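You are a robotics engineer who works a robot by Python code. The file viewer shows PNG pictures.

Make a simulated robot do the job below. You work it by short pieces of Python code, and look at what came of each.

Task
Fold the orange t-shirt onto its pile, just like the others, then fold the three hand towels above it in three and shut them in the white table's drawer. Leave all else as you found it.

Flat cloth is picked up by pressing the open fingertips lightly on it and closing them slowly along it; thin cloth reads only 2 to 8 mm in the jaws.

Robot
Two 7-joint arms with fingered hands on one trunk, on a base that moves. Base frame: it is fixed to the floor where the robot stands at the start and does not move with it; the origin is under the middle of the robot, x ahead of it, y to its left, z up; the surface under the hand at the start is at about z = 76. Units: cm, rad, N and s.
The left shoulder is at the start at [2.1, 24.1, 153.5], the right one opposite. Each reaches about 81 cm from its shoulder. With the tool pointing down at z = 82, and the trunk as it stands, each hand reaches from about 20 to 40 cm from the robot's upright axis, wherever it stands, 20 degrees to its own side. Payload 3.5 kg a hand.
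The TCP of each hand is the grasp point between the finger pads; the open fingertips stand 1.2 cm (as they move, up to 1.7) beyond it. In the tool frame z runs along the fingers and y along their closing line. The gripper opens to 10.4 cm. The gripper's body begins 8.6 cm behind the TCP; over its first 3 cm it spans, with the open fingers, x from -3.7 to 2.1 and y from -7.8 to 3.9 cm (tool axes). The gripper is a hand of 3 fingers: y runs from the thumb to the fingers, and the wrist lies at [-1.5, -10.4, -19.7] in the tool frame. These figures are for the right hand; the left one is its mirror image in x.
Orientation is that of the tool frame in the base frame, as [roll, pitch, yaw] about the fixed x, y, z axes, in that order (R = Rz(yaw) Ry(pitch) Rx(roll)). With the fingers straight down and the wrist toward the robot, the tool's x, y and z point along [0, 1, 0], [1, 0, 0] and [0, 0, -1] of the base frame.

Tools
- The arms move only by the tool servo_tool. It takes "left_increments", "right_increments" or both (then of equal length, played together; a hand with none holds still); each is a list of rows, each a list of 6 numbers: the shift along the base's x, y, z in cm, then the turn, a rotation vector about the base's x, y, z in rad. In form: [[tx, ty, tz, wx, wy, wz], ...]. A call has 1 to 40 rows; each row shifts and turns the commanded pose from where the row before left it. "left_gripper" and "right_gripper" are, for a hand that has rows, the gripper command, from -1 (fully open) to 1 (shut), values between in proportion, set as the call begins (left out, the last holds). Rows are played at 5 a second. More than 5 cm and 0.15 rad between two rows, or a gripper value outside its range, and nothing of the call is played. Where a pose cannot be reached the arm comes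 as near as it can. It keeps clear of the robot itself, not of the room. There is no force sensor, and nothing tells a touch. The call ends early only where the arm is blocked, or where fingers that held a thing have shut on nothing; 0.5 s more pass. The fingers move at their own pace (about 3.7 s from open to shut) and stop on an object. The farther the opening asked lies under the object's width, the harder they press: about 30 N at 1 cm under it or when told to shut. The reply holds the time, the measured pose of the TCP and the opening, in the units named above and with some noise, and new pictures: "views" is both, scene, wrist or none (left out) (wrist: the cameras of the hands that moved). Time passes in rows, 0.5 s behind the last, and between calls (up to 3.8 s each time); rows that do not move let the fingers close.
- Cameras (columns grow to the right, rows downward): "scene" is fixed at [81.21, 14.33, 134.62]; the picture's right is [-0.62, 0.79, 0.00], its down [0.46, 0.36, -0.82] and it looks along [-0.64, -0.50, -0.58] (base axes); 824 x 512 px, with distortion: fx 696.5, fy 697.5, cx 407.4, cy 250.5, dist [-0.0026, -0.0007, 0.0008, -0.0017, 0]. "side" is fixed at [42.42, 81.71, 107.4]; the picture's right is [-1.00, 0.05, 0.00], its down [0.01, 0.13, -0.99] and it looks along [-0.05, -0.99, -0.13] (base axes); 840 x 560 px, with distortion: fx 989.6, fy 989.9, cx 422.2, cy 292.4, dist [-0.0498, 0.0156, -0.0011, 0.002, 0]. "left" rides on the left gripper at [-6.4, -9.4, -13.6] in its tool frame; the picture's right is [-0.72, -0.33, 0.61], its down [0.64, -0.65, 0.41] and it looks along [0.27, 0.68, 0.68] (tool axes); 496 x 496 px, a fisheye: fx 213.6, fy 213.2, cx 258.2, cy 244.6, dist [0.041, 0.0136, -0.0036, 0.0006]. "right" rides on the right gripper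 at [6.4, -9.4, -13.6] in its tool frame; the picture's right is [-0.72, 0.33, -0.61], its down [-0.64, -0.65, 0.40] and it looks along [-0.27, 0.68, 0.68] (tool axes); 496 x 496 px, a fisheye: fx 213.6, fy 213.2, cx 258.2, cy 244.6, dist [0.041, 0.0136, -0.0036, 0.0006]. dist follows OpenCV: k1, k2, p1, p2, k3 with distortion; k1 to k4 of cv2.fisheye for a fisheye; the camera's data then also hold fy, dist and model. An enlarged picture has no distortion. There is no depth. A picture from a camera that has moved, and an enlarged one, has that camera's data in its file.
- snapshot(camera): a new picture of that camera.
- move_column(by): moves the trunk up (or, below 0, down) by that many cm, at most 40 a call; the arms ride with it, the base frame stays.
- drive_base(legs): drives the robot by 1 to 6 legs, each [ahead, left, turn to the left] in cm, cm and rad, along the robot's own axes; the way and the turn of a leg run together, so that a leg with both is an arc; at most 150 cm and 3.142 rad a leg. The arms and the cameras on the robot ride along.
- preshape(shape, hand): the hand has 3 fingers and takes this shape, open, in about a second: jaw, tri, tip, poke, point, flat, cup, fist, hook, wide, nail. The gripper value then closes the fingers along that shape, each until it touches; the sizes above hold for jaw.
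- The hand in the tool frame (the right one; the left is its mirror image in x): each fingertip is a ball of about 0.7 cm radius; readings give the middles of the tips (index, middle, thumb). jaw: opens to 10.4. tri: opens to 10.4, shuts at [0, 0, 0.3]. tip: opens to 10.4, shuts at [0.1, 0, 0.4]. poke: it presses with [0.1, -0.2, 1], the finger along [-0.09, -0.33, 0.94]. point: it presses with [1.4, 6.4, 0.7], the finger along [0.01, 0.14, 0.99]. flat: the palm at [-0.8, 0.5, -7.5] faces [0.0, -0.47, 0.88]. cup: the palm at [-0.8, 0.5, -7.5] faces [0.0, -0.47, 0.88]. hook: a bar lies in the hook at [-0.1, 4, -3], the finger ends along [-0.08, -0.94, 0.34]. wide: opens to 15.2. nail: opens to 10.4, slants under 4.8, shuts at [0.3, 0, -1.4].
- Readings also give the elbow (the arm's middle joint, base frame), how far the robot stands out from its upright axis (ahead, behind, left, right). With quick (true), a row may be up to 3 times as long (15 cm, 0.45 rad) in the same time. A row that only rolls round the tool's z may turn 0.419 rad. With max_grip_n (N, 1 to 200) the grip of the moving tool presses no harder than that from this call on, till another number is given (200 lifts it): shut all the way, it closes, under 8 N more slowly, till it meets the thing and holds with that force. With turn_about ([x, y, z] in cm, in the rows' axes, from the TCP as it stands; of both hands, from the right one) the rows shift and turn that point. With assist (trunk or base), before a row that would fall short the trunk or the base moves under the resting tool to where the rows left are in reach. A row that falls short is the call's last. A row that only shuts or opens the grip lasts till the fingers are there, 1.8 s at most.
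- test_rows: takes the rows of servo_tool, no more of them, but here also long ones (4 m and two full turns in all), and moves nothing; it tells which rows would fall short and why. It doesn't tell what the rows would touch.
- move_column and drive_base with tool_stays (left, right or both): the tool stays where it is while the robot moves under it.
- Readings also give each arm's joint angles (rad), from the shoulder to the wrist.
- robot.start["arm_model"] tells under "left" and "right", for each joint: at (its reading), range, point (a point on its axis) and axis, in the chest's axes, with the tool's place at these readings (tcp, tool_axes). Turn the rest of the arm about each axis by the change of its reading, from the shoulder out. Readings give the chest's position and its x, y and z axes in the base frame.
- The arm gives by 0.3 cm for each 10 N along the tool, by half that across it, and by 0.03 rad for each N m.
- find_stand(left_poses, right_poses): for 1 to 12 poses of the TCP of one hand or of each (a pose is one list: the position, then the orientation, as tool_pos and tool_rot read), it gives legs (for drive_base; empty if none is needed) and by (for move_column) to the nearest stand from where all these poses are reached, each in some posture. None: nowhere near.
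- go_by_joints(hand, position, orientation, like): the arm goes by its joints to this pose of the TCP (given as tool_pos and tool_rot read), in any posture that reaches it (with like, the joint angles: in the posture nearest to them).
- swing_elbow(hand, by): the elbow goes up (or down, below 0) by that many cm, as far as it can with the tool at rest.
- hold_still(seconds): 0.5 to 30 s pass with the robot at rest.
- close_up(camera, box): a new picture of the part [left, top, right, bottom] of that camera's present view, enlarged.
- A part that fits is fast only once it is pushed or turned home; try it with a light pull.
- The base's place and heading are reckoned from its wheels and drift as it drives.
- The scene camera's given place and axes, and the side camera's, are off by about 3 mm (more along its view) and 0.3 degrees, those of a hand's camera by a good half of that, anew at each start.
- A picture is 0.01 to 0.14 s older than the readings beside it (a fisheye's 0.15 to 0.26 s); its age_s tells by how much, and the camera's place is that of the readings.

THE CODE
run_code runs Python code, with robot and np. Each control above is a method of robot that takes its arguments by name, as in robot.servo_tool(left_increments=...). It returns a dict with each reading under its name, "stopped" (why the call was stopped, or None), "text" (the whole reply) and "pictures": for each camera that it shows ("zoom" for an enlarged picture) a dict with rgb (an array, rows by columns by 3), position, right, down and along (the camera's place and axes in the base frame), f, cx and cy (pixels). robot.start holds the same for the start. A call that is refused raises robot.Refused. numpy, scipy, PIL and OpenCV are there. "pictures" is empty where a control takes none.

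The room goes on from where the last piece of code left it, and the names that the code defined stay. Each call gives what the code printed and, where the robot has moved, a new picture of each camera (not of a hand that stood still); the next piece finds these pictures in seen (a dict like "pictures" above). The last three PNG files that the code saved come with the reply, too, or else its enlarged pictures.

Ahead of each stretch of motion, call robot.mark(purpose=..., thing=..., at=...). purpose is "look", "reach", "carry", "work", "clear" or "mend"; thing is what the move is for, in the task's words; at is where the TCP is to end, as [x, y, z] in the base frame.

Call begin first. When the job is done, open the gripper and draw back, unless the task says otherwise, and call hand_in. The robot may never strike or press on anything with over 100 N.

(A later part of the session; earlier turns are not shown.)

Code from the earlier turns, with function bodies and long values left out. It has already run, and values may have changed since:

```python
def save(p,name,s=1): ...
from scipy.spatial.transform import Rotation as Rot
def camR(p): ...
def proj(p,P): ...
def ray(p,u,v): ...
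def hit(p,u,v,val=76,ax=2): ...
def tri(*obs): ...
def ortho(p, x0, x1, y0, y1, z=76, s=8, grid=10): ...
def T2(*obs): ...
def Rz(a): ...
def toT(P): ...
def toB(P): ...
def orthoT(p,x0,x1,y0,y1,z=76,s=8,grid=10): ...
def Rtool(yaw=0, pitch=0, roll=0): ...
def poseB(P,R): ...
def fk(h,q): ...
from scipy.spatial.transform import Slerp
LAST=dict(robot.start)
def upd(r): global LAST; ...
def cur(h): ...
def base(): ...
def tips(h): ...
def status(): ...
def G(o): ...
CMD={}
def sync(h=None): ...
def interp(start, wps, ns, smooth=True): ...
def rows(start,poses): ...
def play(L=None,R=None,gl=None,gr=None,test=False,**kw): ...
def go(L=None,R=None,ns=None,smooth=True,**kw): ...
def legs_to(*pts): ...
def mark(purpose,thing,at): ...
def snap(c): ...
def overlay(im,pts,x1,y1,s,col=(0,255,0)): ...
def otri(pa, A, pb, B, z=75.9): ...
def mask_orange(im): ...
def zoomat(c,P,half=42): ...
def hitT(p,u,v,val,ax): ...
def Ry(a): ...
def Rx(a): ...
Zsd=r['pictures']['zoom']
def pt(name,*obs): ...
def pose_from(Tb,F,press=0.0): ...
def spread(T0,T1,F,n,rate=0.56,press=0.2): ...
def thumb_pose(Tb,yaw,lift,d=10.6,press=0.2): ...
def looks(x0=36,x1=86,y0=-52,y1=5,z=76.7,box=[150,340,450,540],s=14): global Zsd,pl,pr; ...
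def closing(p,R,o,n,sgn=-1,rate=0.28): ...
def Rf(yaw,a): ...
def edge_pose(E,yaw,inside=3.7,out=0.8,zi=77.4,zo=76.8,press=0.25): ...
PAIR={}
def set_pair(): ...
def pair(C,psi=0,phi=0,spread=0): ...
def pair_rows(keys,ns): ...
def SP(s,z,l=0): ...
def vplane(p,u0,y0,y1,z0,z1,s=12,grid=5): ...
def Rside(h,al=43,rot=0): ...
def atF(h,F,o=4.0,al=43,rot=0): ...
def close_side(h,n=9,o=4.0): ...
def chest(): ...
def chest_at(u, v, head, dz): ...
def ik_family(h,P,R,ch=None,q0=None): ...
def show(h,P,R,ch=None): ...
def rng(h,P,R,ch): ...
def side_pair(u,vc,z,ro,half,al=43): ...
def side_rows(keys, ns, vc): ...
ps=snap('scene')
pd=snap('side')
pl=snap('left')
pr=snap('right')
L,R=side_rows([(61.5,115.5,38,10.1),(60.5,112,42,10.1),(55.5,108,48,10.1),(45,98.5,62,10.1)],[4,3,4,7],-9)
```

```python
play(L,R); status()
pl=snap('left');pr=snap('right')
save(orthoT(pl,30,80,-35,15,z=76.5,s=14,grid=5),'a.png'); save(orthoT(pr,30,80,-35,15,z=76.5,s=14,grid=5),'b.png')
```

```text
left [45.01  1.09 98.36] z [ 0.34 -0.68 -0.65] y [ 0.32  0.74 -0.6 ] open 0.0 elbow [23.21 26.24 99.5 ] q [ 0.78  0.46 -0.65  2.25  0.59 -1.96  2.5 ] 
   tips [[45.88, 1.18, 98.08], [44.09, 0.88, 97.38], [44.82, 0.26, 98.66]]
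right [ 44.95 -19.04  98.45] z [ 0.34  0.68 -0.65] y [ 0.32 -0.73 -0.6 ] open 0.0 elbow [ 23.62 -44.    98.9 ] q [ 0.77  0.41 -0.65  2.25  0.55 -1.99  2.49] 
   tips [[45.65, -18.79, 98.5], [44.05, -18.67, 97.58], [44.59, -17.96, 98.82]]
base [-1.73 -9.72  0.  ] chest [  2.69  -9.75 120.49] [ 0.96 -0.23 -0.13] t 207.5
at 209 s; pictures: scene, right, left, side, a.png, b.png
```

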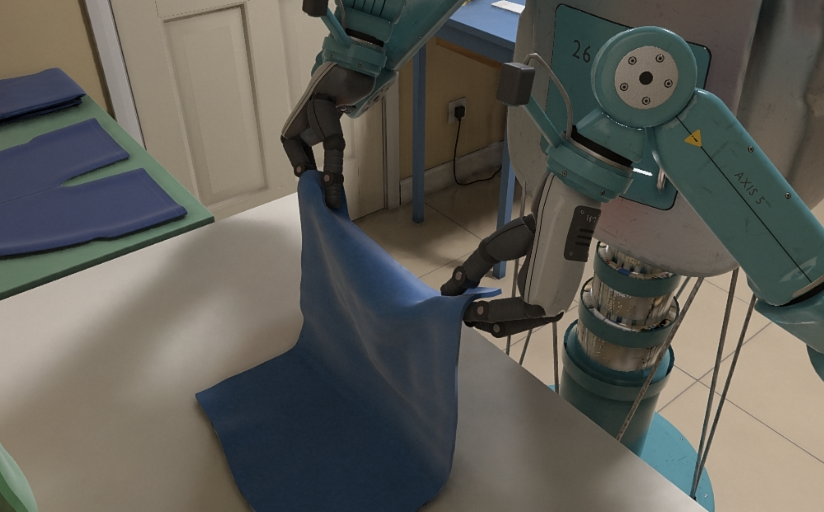

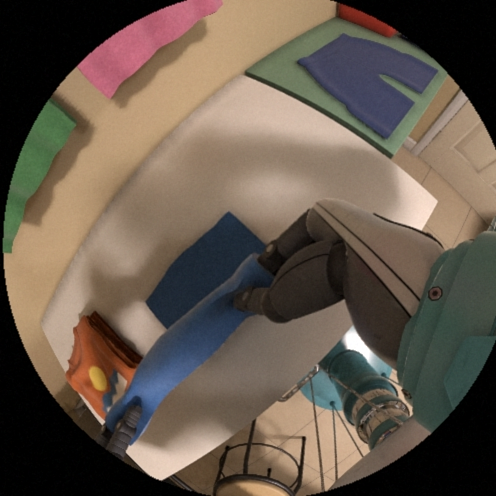

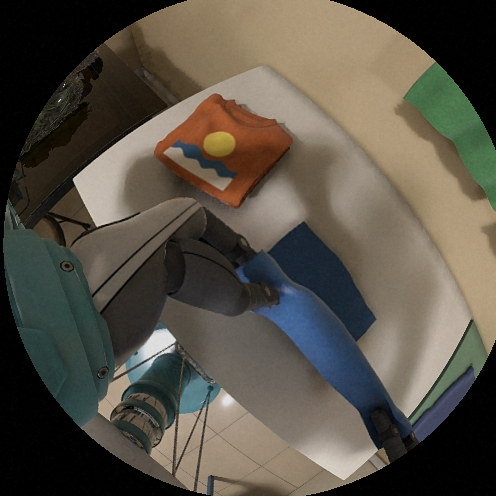

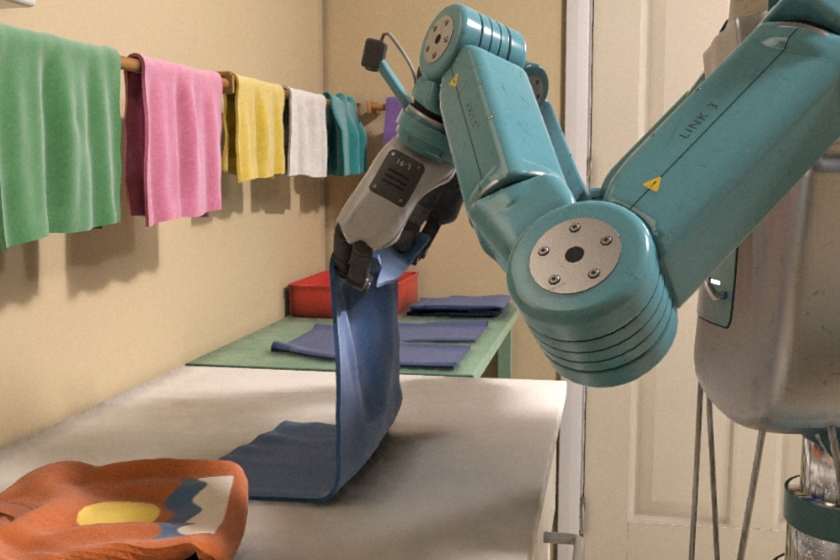

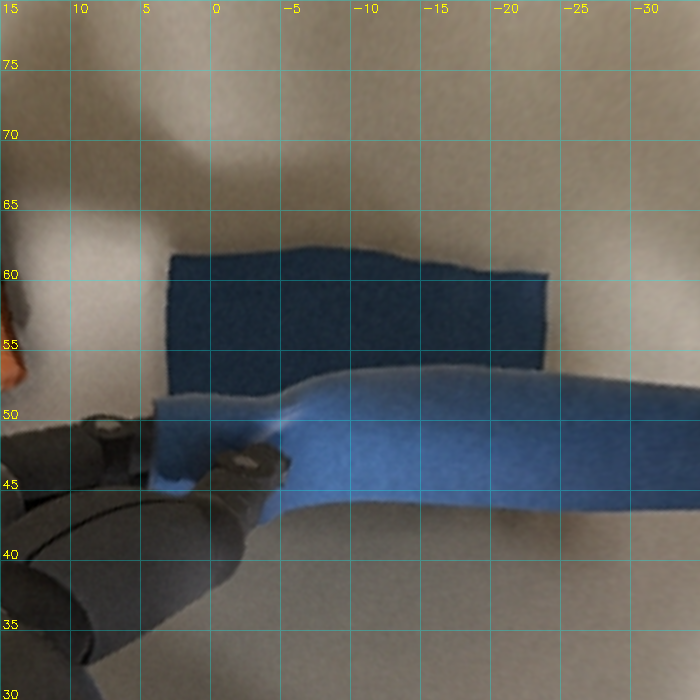

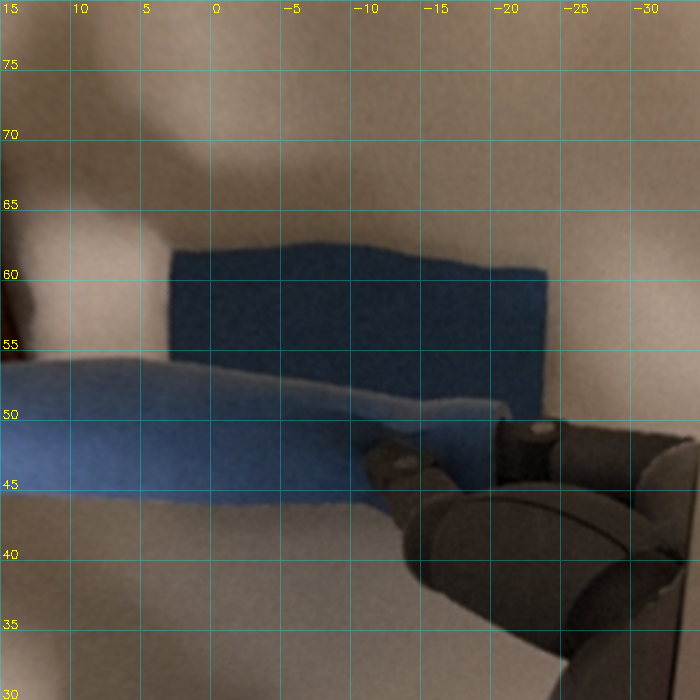

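```python
Zl=zoomat('left',cur('left')[0],50); Zr=zoomat('right',cur('right')[0],50)
Zs=robot.close_up(camera='scene',box=[260,130,560,350])['pictures']['zoom']
save(Zl,'a.png');save(Zr,'b.png');save(Zs,'c.png')
print(Zl['rgb'].shape,Zs['rgb'].shape)
```

```text
(496, 496, 3) (511, 824, 3)
at 216 s; pictures: a.png, b.png, c.png
```

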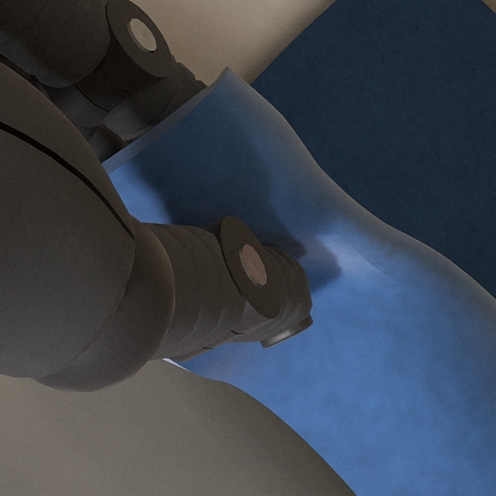

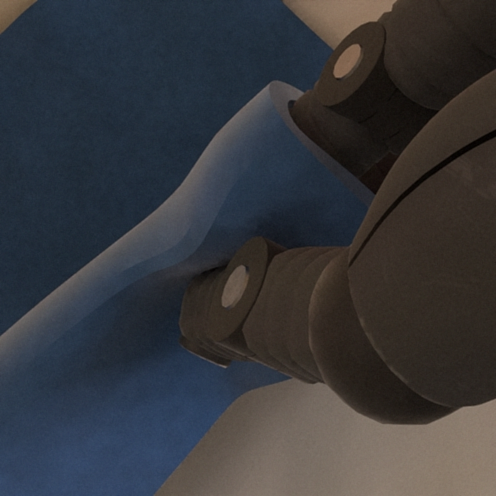

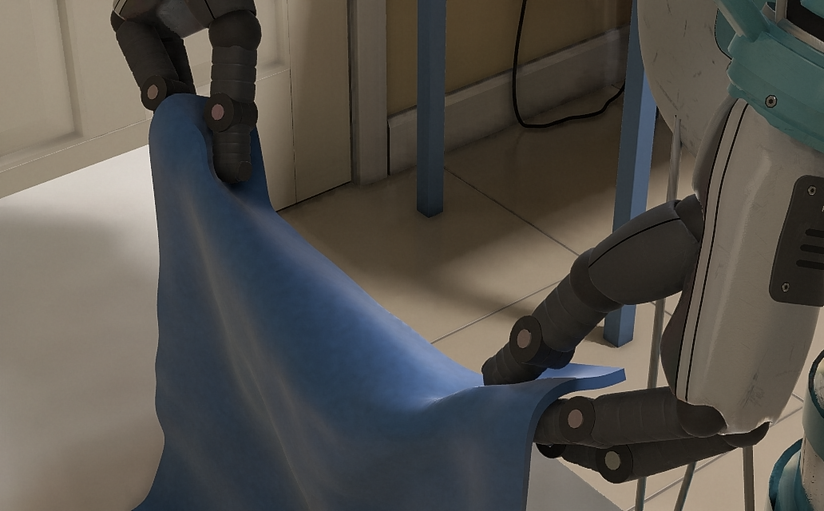

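```python
L,R=side_rows([(41,94.5,70,10.3),(37,90.5,80,10.4),(34.5,86,97,10.5),(37.5,82.8,114,10.5),(41,80,125,10.5)],[3,3,4,4,4],-10.1)
o=play(L,R,test=True)
if 'every row' in o['text']:
    mark('work','blue hand towel',(41,-10,80))
    play(L,R); status()
    looks(25,70,-32,13,box=[150,380,550,560])
```

```text
every row is in reach
left fingertips at the last pose, as now bent (base frame): [[40.1, -9.1, 78.9], [38.7, -9.1, 80.2], [39.9, -10.1, 80.2]]
right fingertips at the last pose, as now bent (base frame): [[35.5, -29.5, 79.4], [34.0, -29.0, 80.3], [35.5, -28.5, 80.4]]
left [41.    0.37 79.88] z [-0.42 -0.68 -0.6 ] y [-0.39  0.73 -0.56] open 0.0 elbow [ 29.33  21.34 104.1 ] q [ 1.09  0.32 -1.2   1.06  1.47 -1.83  2.3 ] 
   tips [[41.14, 0.46, 78.98], [39.7, 0.16, 80.25], [41.08, -0.61, 80.23]]
right [ 40.96 -20.54  79.93] z [-0.43  0.68 -0.6 ] y [-0.39 -0.73 -0.56] open 0.0 elbow [ 29.13 -41.24 103.8 ] q [ 1.07  0.34 -1.16  1.08  1.44 -1.85  2.29] 
   tips [[41.34, -20.25, 79.46], [39.77, -20.17, 80.34], [41.12, -19.34, 80.5]]
base [-1.73 -9.72  0.  ] chest [  2.69  -9.74 120.42] [ 0.96 -0.23 -0.13] t 224.7
at 227 s; pictures: scene, right, left, side, a.png, b.png, c.png
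```

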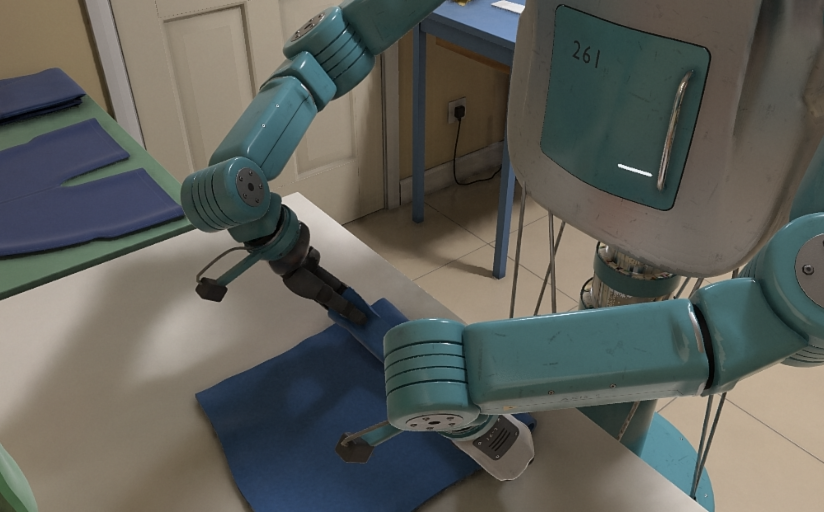

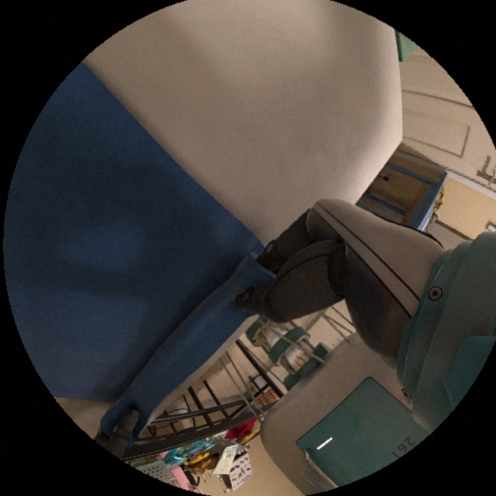

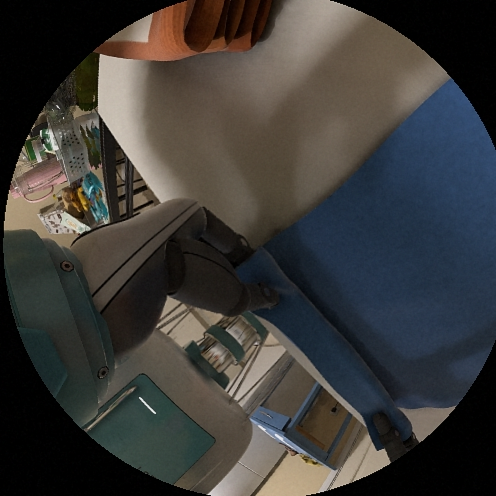

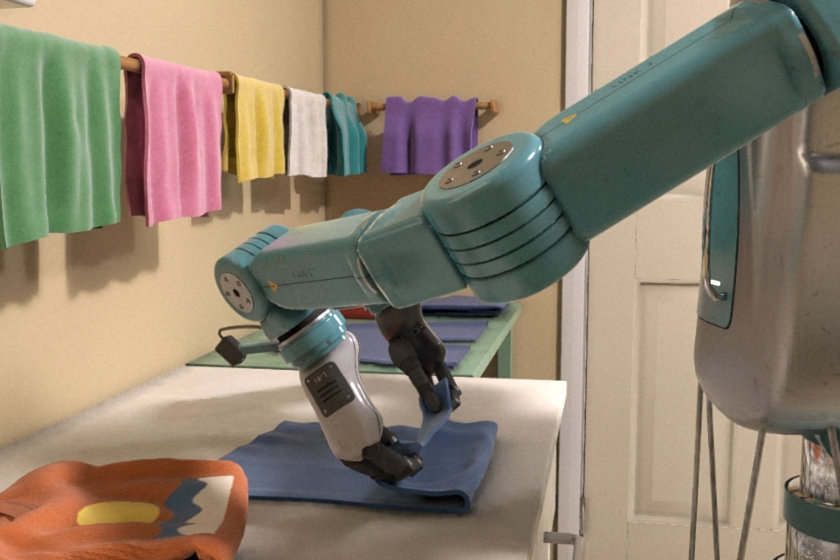

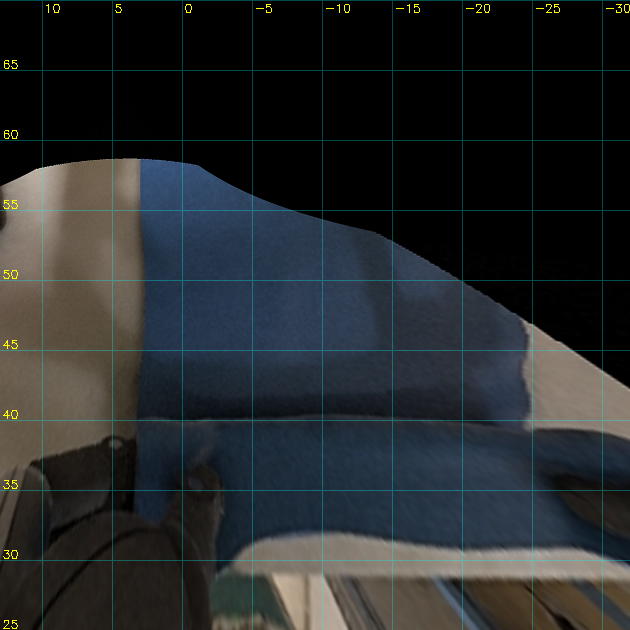

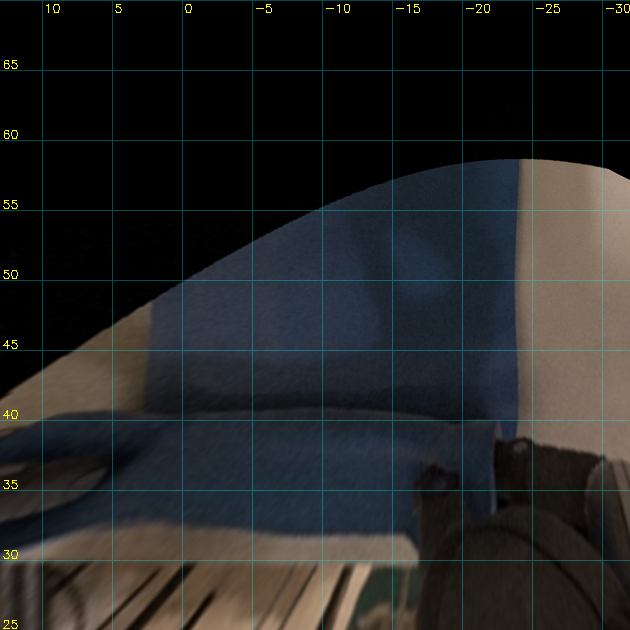

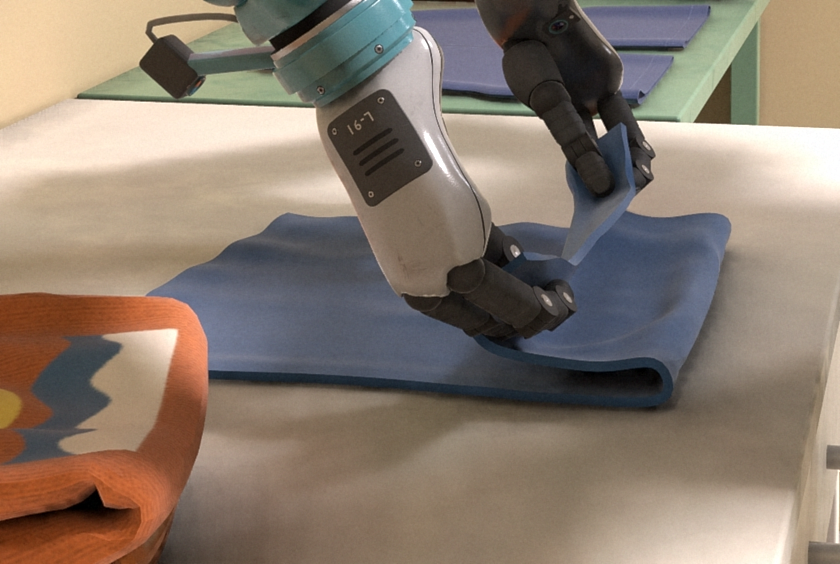

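```python
Zp=Zsd
for nm,u,v,vv in [('apex L',672,388,3),('loop top',650,360,3),('touch',545,368,3),('wrap L',478,340,2.8),('apex R',730,225,-23.7),('tailR',287,213,-24),('corner R',622,125,-23)]:
    print(nm,hitT(Zp,u,v,vv,1))
p=seen['scene']
for nm,u,v,z in [('tailR',196,396,76.5),('apexR',384,299,78)]: print(nm,hitT(p,u,v,z,2))
```

```text
apex L [33.64  3.   76.85]
loop top [34.61  3.   78.06]
touch [39.29  3.   77.4 ]
wrap L [42.37  2.8  78.44]
apex R [ 33.94 -23.7   77.13]
tailR [ 60.1  -24.    76.51]
corner R [ 40.01 -23.    82.78]
tailR [ 60.56 -23.93  76.5 ]
apexR [ 35.1  -23.01  78.  ]
at 227 s; pictures: none, as the robot has not moved
```

```python
L,R=side_rows([(41.2,80,125,10.3),(41.8,80,122,10),(44.5,79.9,113,9.8),(47.5,80.3,103,9.8),(49.5,82.5,95,9.8)],[2,3,3,3,3],-10.1)
o=play(L,R,test=True)
if 'every row' in o['text']:
    mark('work','blue hand towel',(49.5,-10,82.5))
    play(L,R,gl=G(3.4),gr=G(3.4)); status()
    looks(25,70,-32,13,box=[150,380,550,560])
```

```text
every row is in reach
left fingertips at the last pose, as now bent (base frame): [[48.7, -12.0, 81.6], [46.8, -11.8, 82.1], [47.8, -12.7, 82.7]]
right fingertips at the last pose, as now bent (base frame): [[44.1, -30.8, 82.2], [42.4, -30.3, 82.2], [43.6, -29.8, 83.0]]
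left [49.54 -0.28 82.36] z [-0.07 -0.68 -0.73] y [-0.05  0.73 -0.68] open 3.56 elbow [ 29.26  24.2  105.6 ] q [ 1.13  0.42 -1.19  1.35  1.17 -1.55  2.39] 
   tips [[49.91, 1.21, 80.38], [48.31, 1.2, 80.63], [49.68, -2.3, 83.89]]
right [ 49.51 -19.94  82.42] z [-0.07  0.68 -0.73] y [-0.06 -0.73 -0.68] open 3.4 elbow [ 28.91 -44.17 105.1 ] q [ 1.1   0.44 -1.15  1.36  1.15 -1.57  2.38] 
   tips [[49.95, -21.43, 80.41], [48.21, -21.5, 80.59], [49.63, -17.94, 83.9]]
base [-1.73 -9.72  0.  ] chest [  2.72  -9.73 120.42] [ 0.96 -0.23 -0.13] t 235.4
at 235 s; pictures: scene, right, left, side, a.png, b.png, c.png
```

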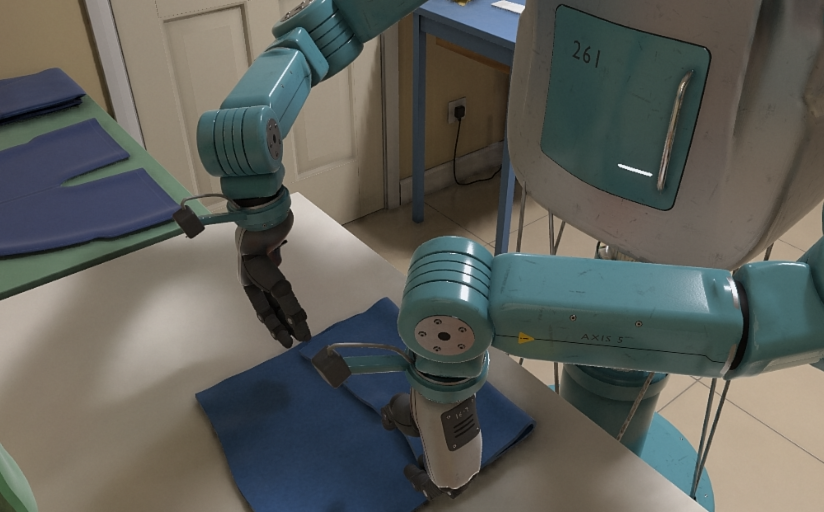

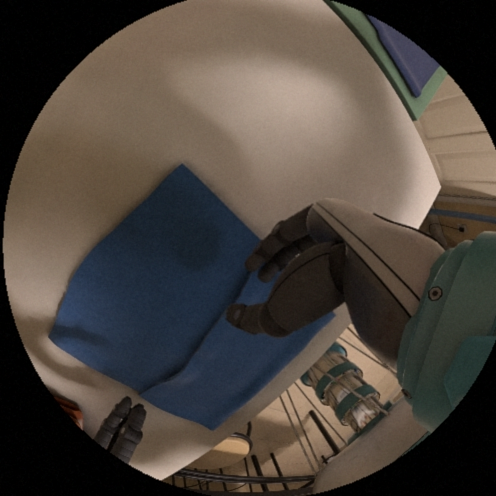

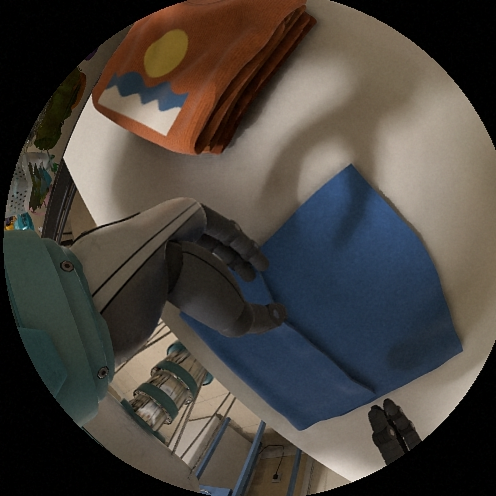

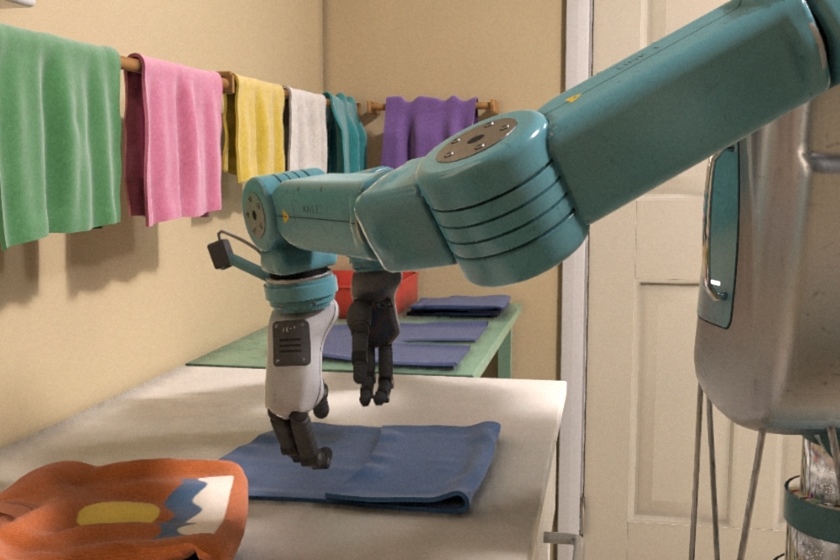

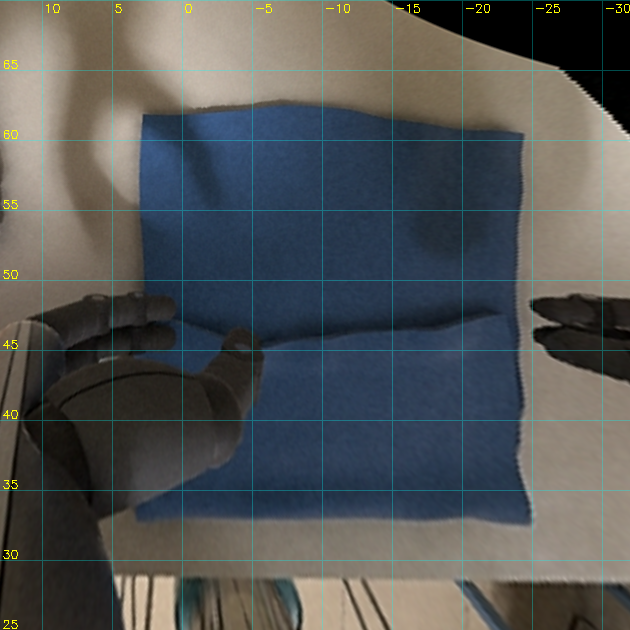

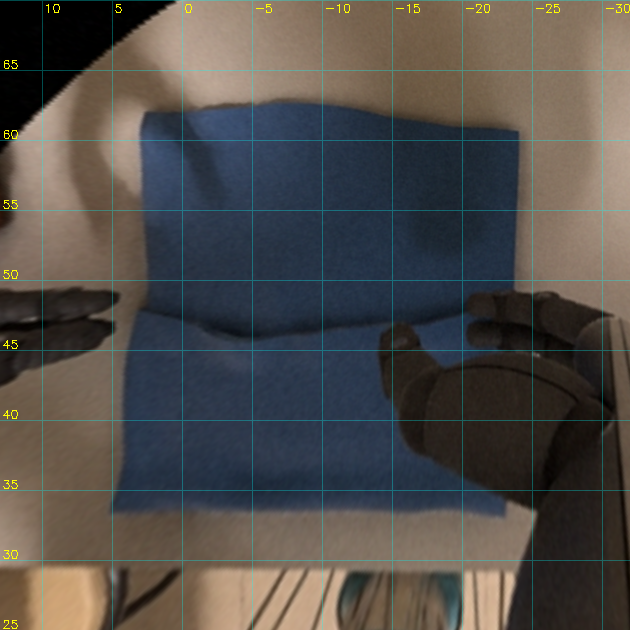

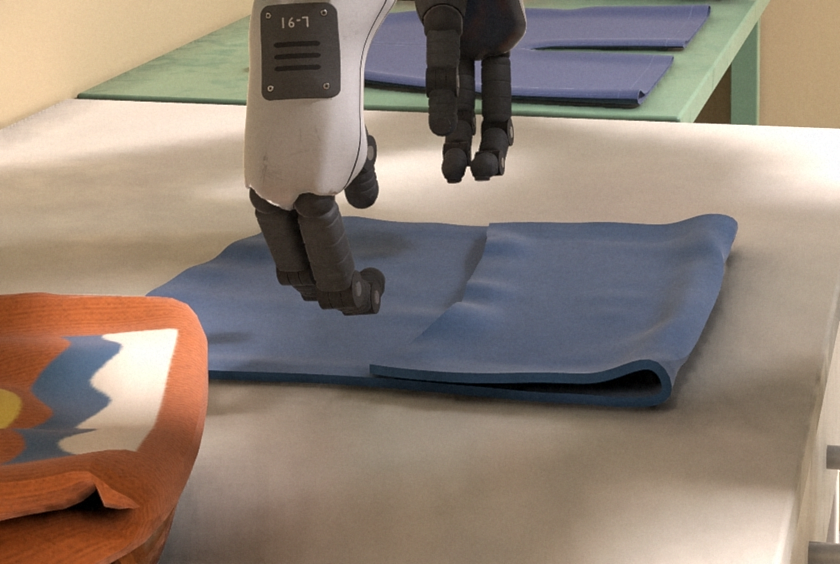

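```python
PL=edge_pose((62.1,-1.2),0,inside=3.7,out=0.85,zi=77.2); PR=edge_pose((61.0,-19.7),0,inside=3.7,out=0.85,zi=77.2)
def up(P,d): return (P[0]+np.array(d if np.ndim(d) else [0,0,d],float),P[1])
def mid(A,B,f): return Slerp([0,1],Rot.from_matrix([A,B]))(f).as_matrix()
Lw=[(PL[0]+[-3,0,5.5],mid(CMD['left'][1],PL[1],.72)),up(PL,1.6)]
Rw=[(PR[0]+[-3,0,5.5],mid(CMD['right'][1],PR[1],.72)),up(PR,1.6)]
o=go(Lw,Rw,[10,4],test=True)
if 'every row' in o['text']:
    mark('reach','blue hand towel',(PL[0]+PR[0])/2)
    go(Lw,Rw,[10,4],gl=G(3.1),gr=G(3.1)); status()
    looks(45,75,-30,10,z=76.5,box=[130,380,430,560],s=18)
```

```text
every row is in reach
left fingertips at the last pose, as now bent (base frame): [[60.9, -16.5, 78.0], [61.3, -14.8, 78.0], [56.3, -14.7, 78.4]]
right fingertips at the last pose, as now bent (base frame): [[55.8, -33.0, 78.1], [55.4, -34.7, 78.1], [50.9, -32.5, 78.5]]
left [60.75 -1.2  78.54] z [-0.06  0.01 -1.  ] y [ 1.   -0.   -0.06] open 3.28 elbow [ 32.14  18.21 108.1 ] q [ 1.29  0.22 -1.6   1.02  0.74 -0.93  1.1 ] 
   tips [[63.03, -1.78, 77.9], [62.99, -0.13, 78.1], [58.37, -1.21, 78.37]]
right [ 59.58 -19.71  78.6 ] z [-0.06 -0.   -1.  ] y [ 1.   -0.   -0.06] open 3.11 elbow [ 31.62 -40.02 107.7 ] q [ 1.27  0.3  -1.58  1.14  0.69 -0.97  1.13] 
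   tips [[61.75, -19.11, 78.07], [61.82, -20.79, 78.06], [57.24, -19.77, 78.44]]
base [-1.73 -9.72  0.  ] chest [  2.69  -9.76 120.44] [ 0.96 -0.23 -0.13] t 238.6
at 239 s; pictures: scene, right, left, side, a.png, b.png, c.png
```

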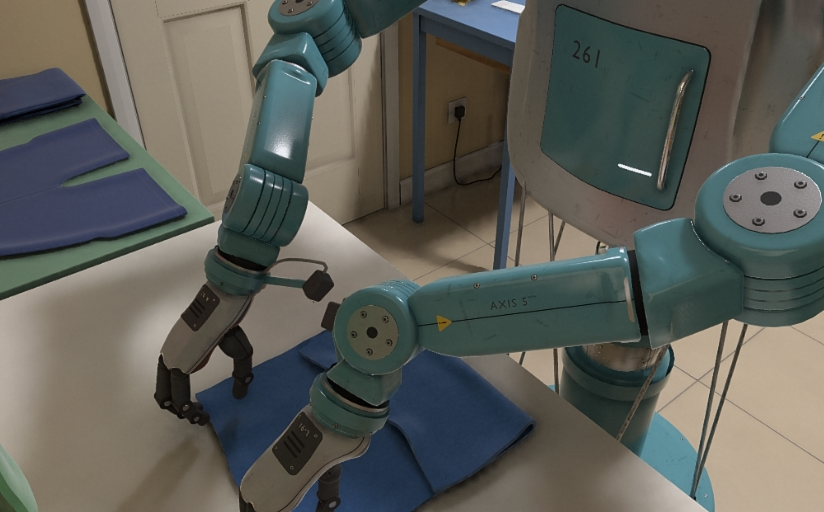

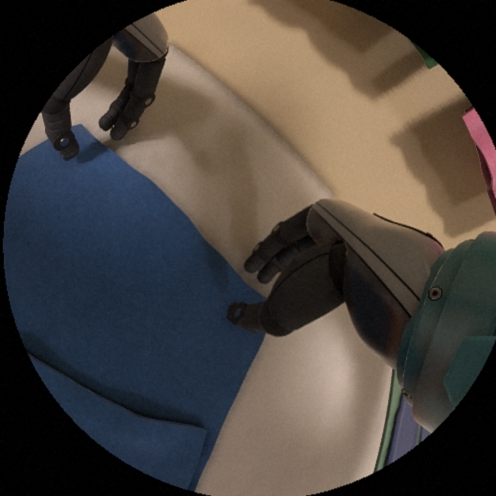

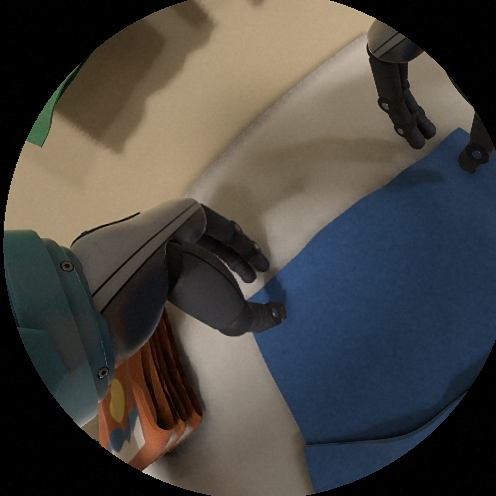

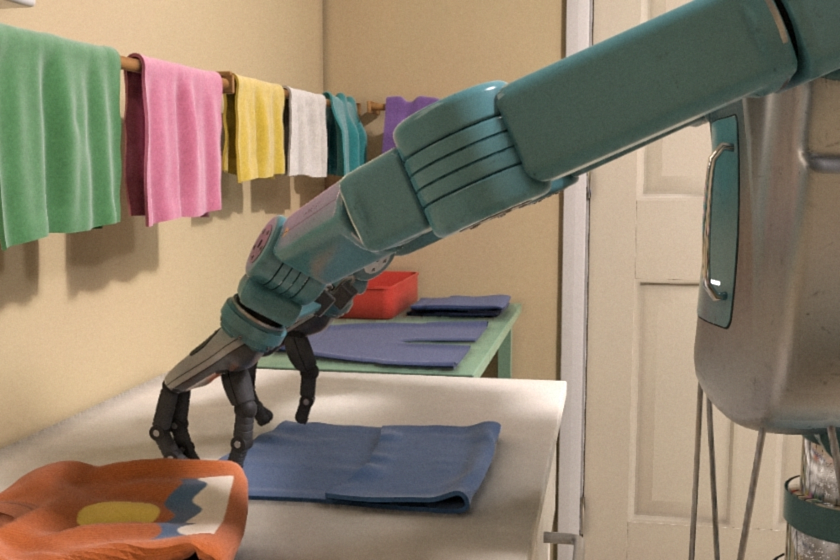

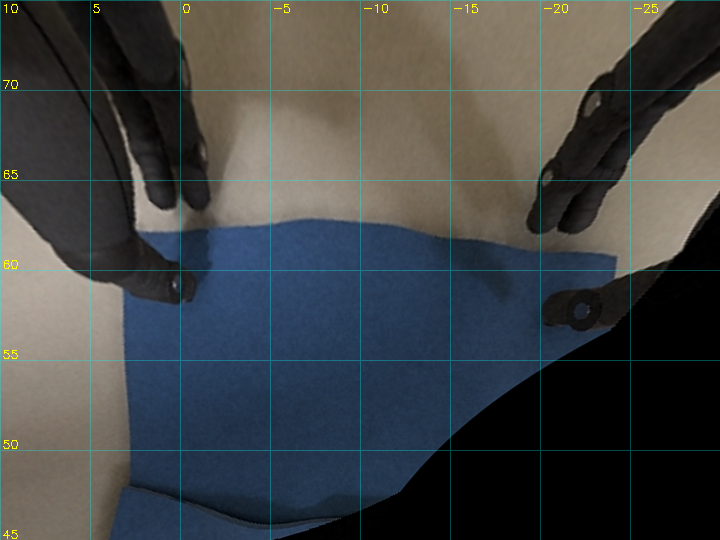

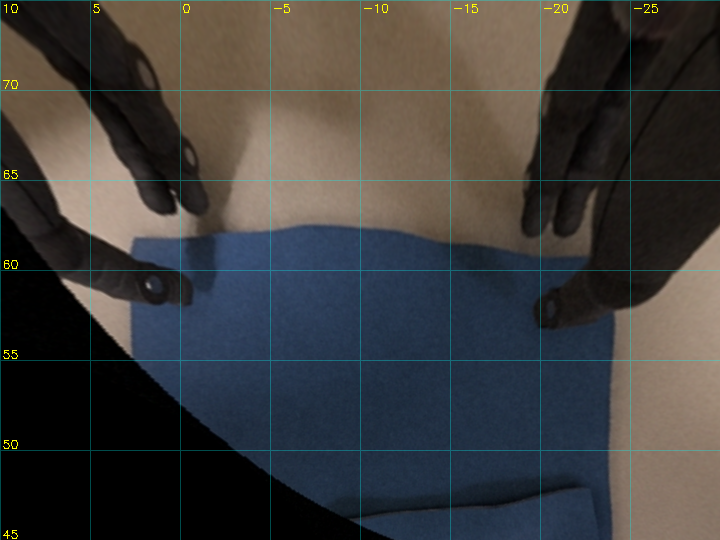

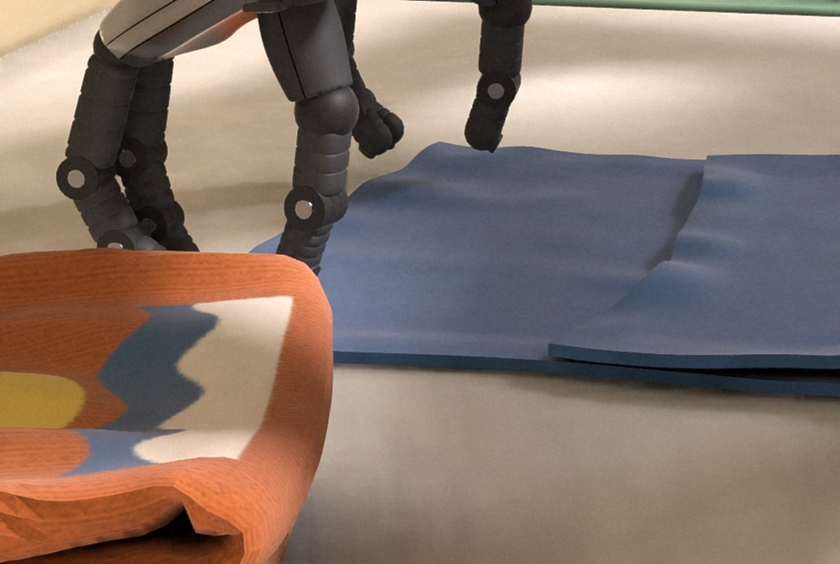

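```python
go([PL],[PR],[3])
play(closing(*PL,3.1,9,-1),closing(*PR,3.1,9,-1),gl=1,gr=1)
print(LAST['left_opening'],LAST['right_opening'])
set_pair(); C=PAIR['C']; print(C,PAIR['a'])
mark('work','blue hand towel',(56,-10.4,83))
L,R=pair_rows([[*C,0,0],[C[0]-0.8,C[1],C[2]+2.5,0,0],[C[0]-3.5,C[1],C[2]+6,0,0]],[3,3])
play(L,R); status()
looks(30,70,-30,10,z=76.5,box=[130,340,500,560],s=16)
```

```text
0.0 0.0
[ 58.7  -10.45  77.11] [0.06 1.   0.  ]
left [55.76 -1.1  82.94] z [-0.06  0.01 -1.  ] y [ 1.   -0.   -0.06] open 0.0 elbow [ 31.67  23.13 109.8 ] q [ 1.33  0.39 -1.6   1.45  0.68 -1.14  1.27] 
   tips [[56.3, -1.67, 82.4], [56.33, 0.02, 82.49], [54.85, -0.92, 82.56]]
right [ 54.65 -19.75  83.02] z [-0.06  0.   -1.  ] y [ 1.   -0.   -0.06] open 0.0 elbow [ 30.92 -44.41 109.3 ] q [ 1.31  0.46 -1.57  1.53  0.65 -1.17  1.28] 
   tips [[54.85, -18.99, 82.53], [54.85, -20.94, 82.65], [54.53, -19.89, 83.11]]
base [-1.73 -9.72  0.  ] chest [  2.72  -9.74 120.47] [ 0.96 -0.23 -0.13] t 243.8
at 244 s; pictures: scene, right, left, side, a.png, b.png, c.png
```

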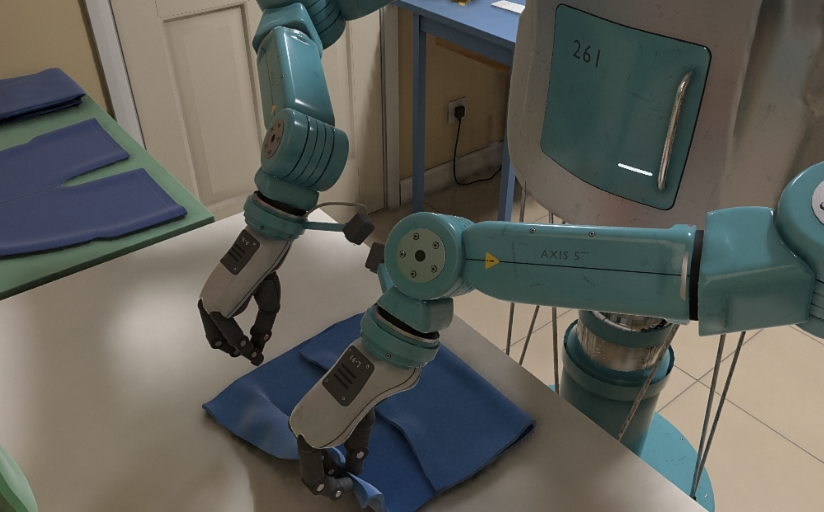

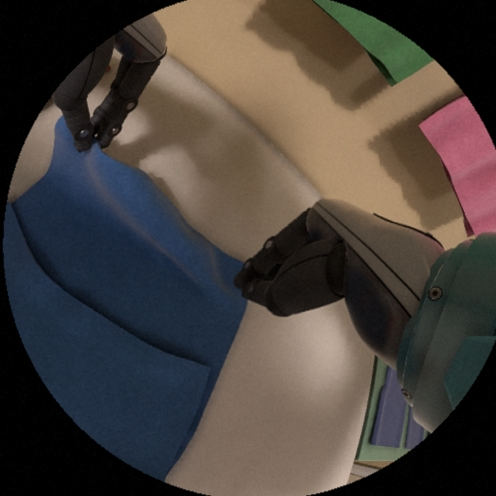

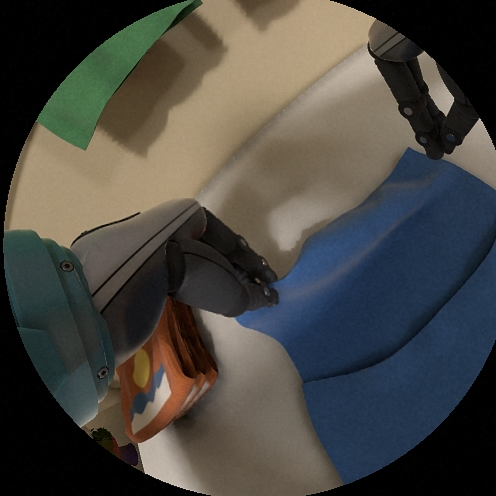

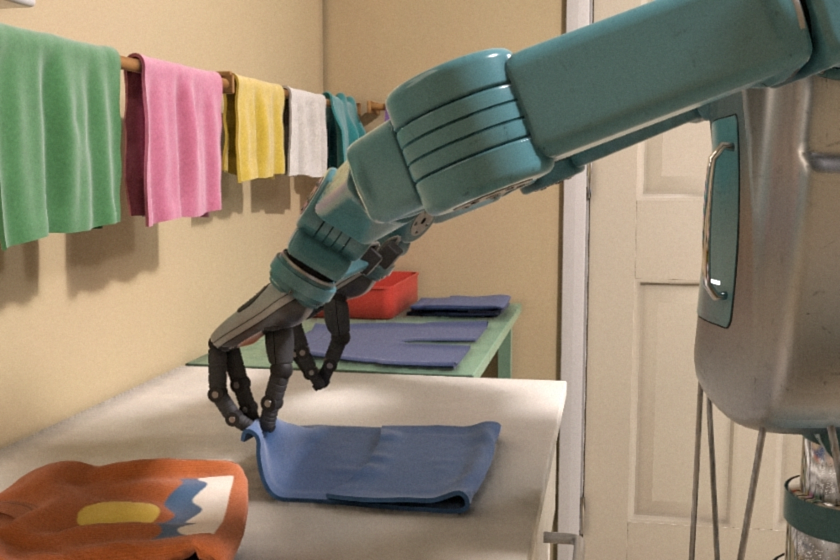

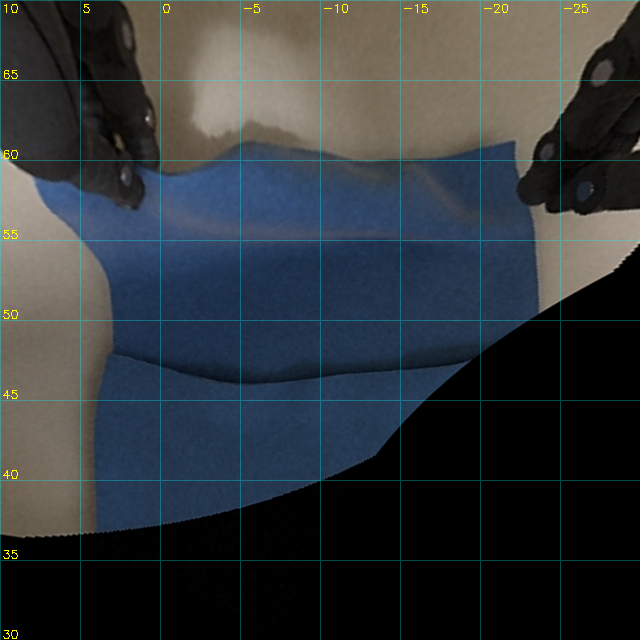

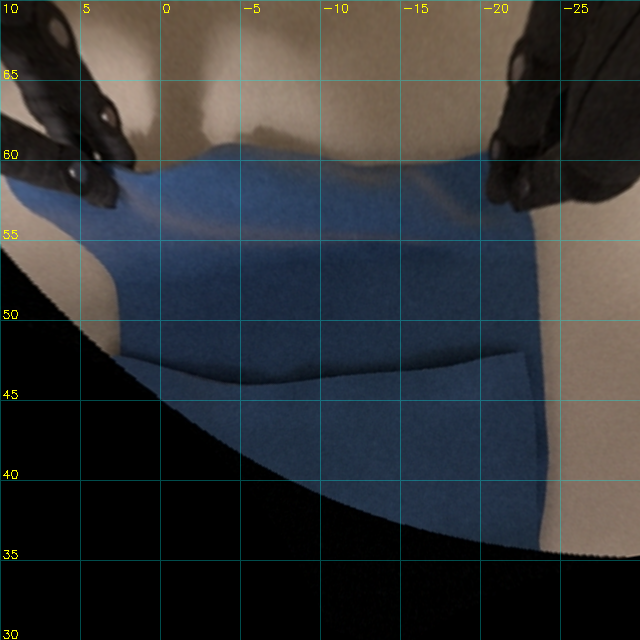

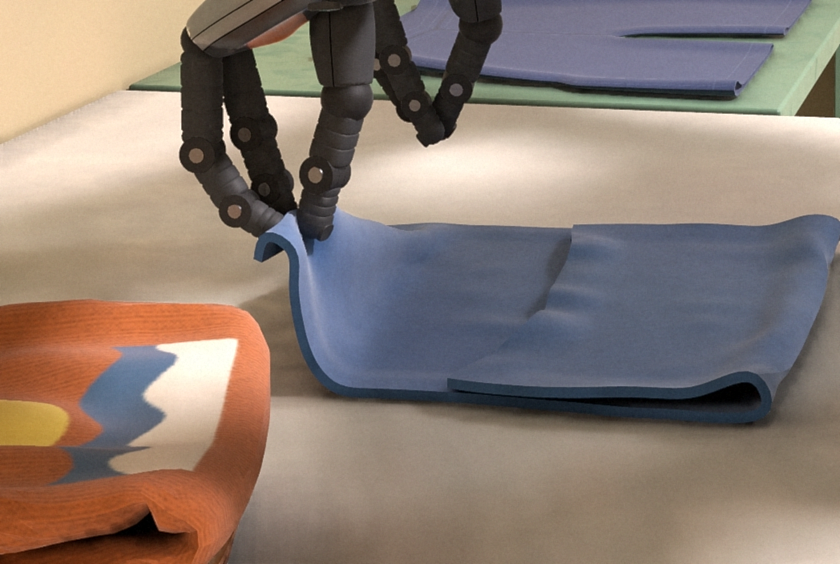

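```python
save(robot.close_up(camera='scene',box=[170,290,430,512])['pictures']['zoom'],'a.png')
save(zoomat('left',cur('left')[0],45),'b.png')
save(zoomat('left',(58,-19,78),60),'c.png')
```

```text
at 244 s; pictures: a.png, b.png, c.png
```

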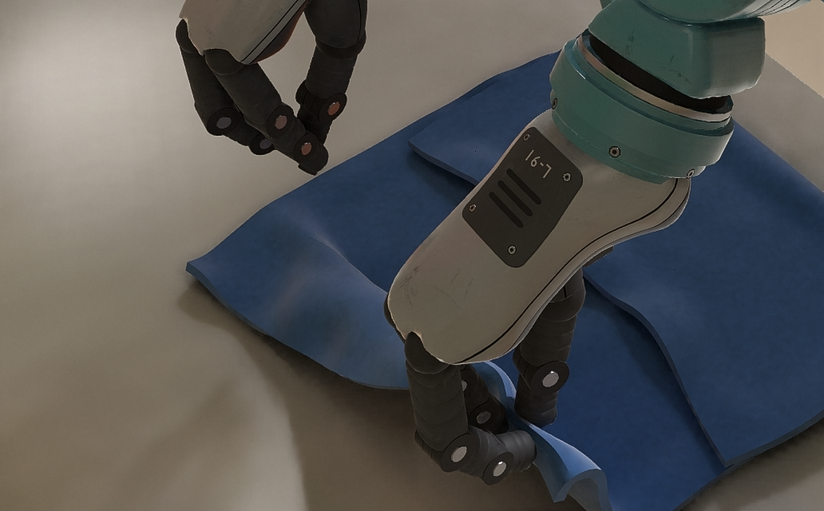

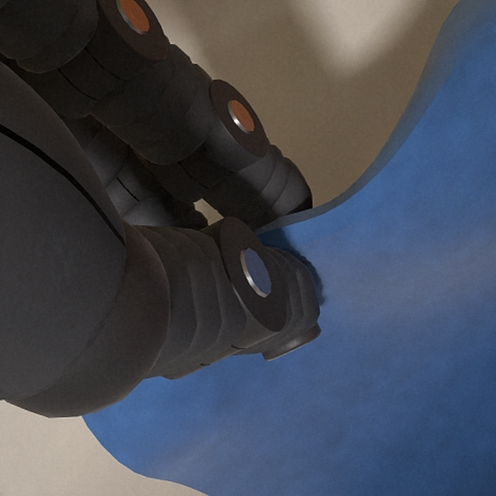

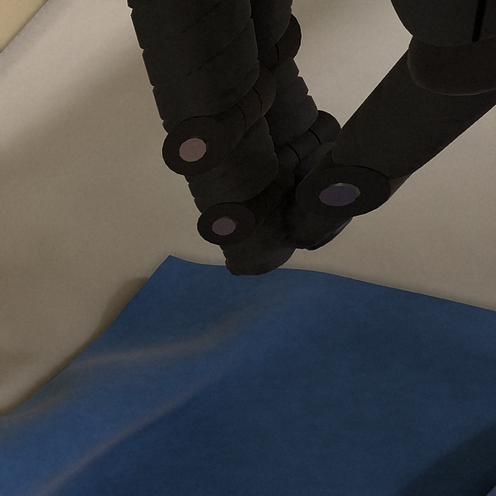

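```python
Za=robot.close_up(camera='scene',box=[170,290,430,512])['pictures']['zoom']; Zc=zoomat('left',(58,-19,78),60)
pt('corner',(Za,187,266,1),(Zc,170,256,1))
pl=snap('left');pr=snap('right');ps=snap('scene')
ims=[]
for z in (76.6,77.6):
    ims.append(np.hstack([orthoT(p,50,66,-27,-5,z=z,s=18,grid=2) for p in (pl,pr,Za)]))
save(np.vstack(ims),'a.png')
```

```text
corner [ 60.73 -21.79  76.94] [0.03, 0.03]
at 244 s; pictures: a.png
```

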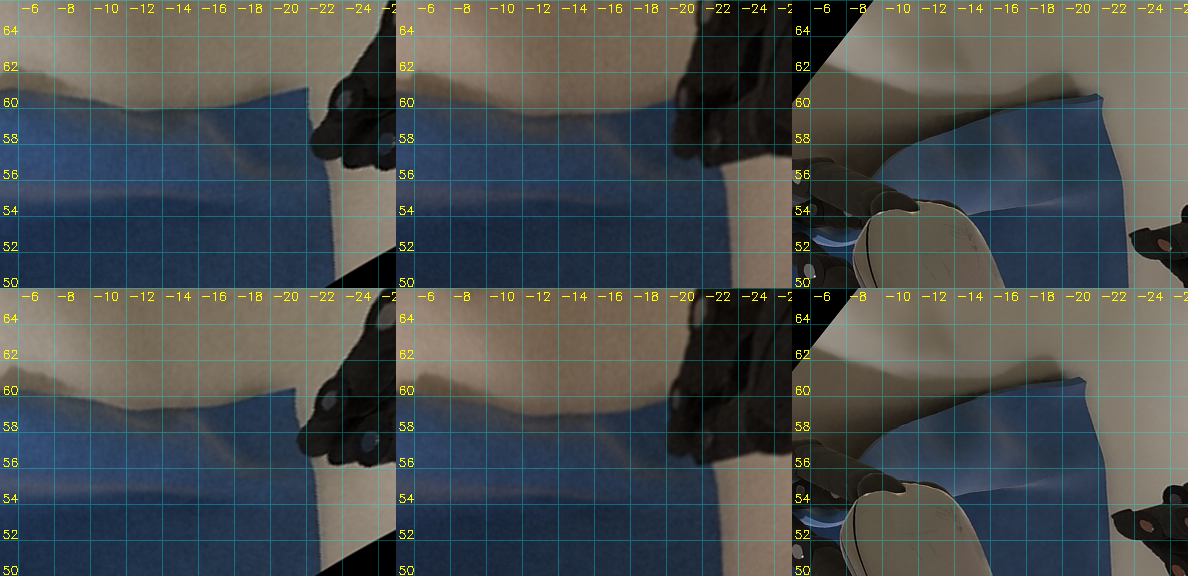

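```python
PR2=edge_pose((60.2,-18.2),0,inside=4.9,out=0.95,zi=77.2,press=0.28)
mark('mend','blue hand towel',PR2[0])
Rw=[up(PR2,[-0.3,0,3.3]),PR2]
o=go(None,Rw,[6,4],test=True)
if 'every row' in o['text']:
    go(None,Rw,[6,4],gr=G(4.4))
    Z1=robot.close_up(camera='scene',box=[170,290,430,512])['pictures']['zoom']
    play(None,closing(*PR2,4.4,10,-1),gr=1); status()
    save(Z1,'a.png'); save(robot.close_up(camera='scene',box=[170,290,430,512])['pictures']['zoom'],'b.png')
    save(zoomat('left',cur('right')[0],50),'c.png')
```

```text
every row is in reach
right fingertips at the last pose, as now bent (base frame): [[52.7, -30.5, 76.6], [52.4, -32.5, 76.6], [52.2, -31.4, 77.0]]
left [55.71 -1.13 82.99] z [-0.06  0.01 -1.  ] y [ 1.   -0.   -0.06] open 0.0 elbow [ 31.67  23.13 109.8 ] q [ 1.34  0.39 -1.6   1.45  0.68 -1.14  1.27] 
   tips [[56.25, -1.69, 82.45], [56.29, -0.01, 82.54], [54.81, -0.94, 82.61]]
right [ 56.27 -18.    77.37] z [-0.05  0.   -1.  ] y [ 1.   -0.   -0.05] open 0.0 elbow [ 30.96 -40.7  106.59] q [ 1.22  0.33 -1.6   1.29  0.58 -1.03  1.28] 
   tips [[56.63, -17.36, 76.75], [56.7, -19.13, 76.86], [55.17, -18.09, 77.13]]
base [-1.73 -9.72  0.  ] chest [  2.66  -9.73 120.45] [ 0.96 -0.23 -0.13] t 248.9
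at 249 s; pictures: scene, right, side, a.png, b.png, c.png
```

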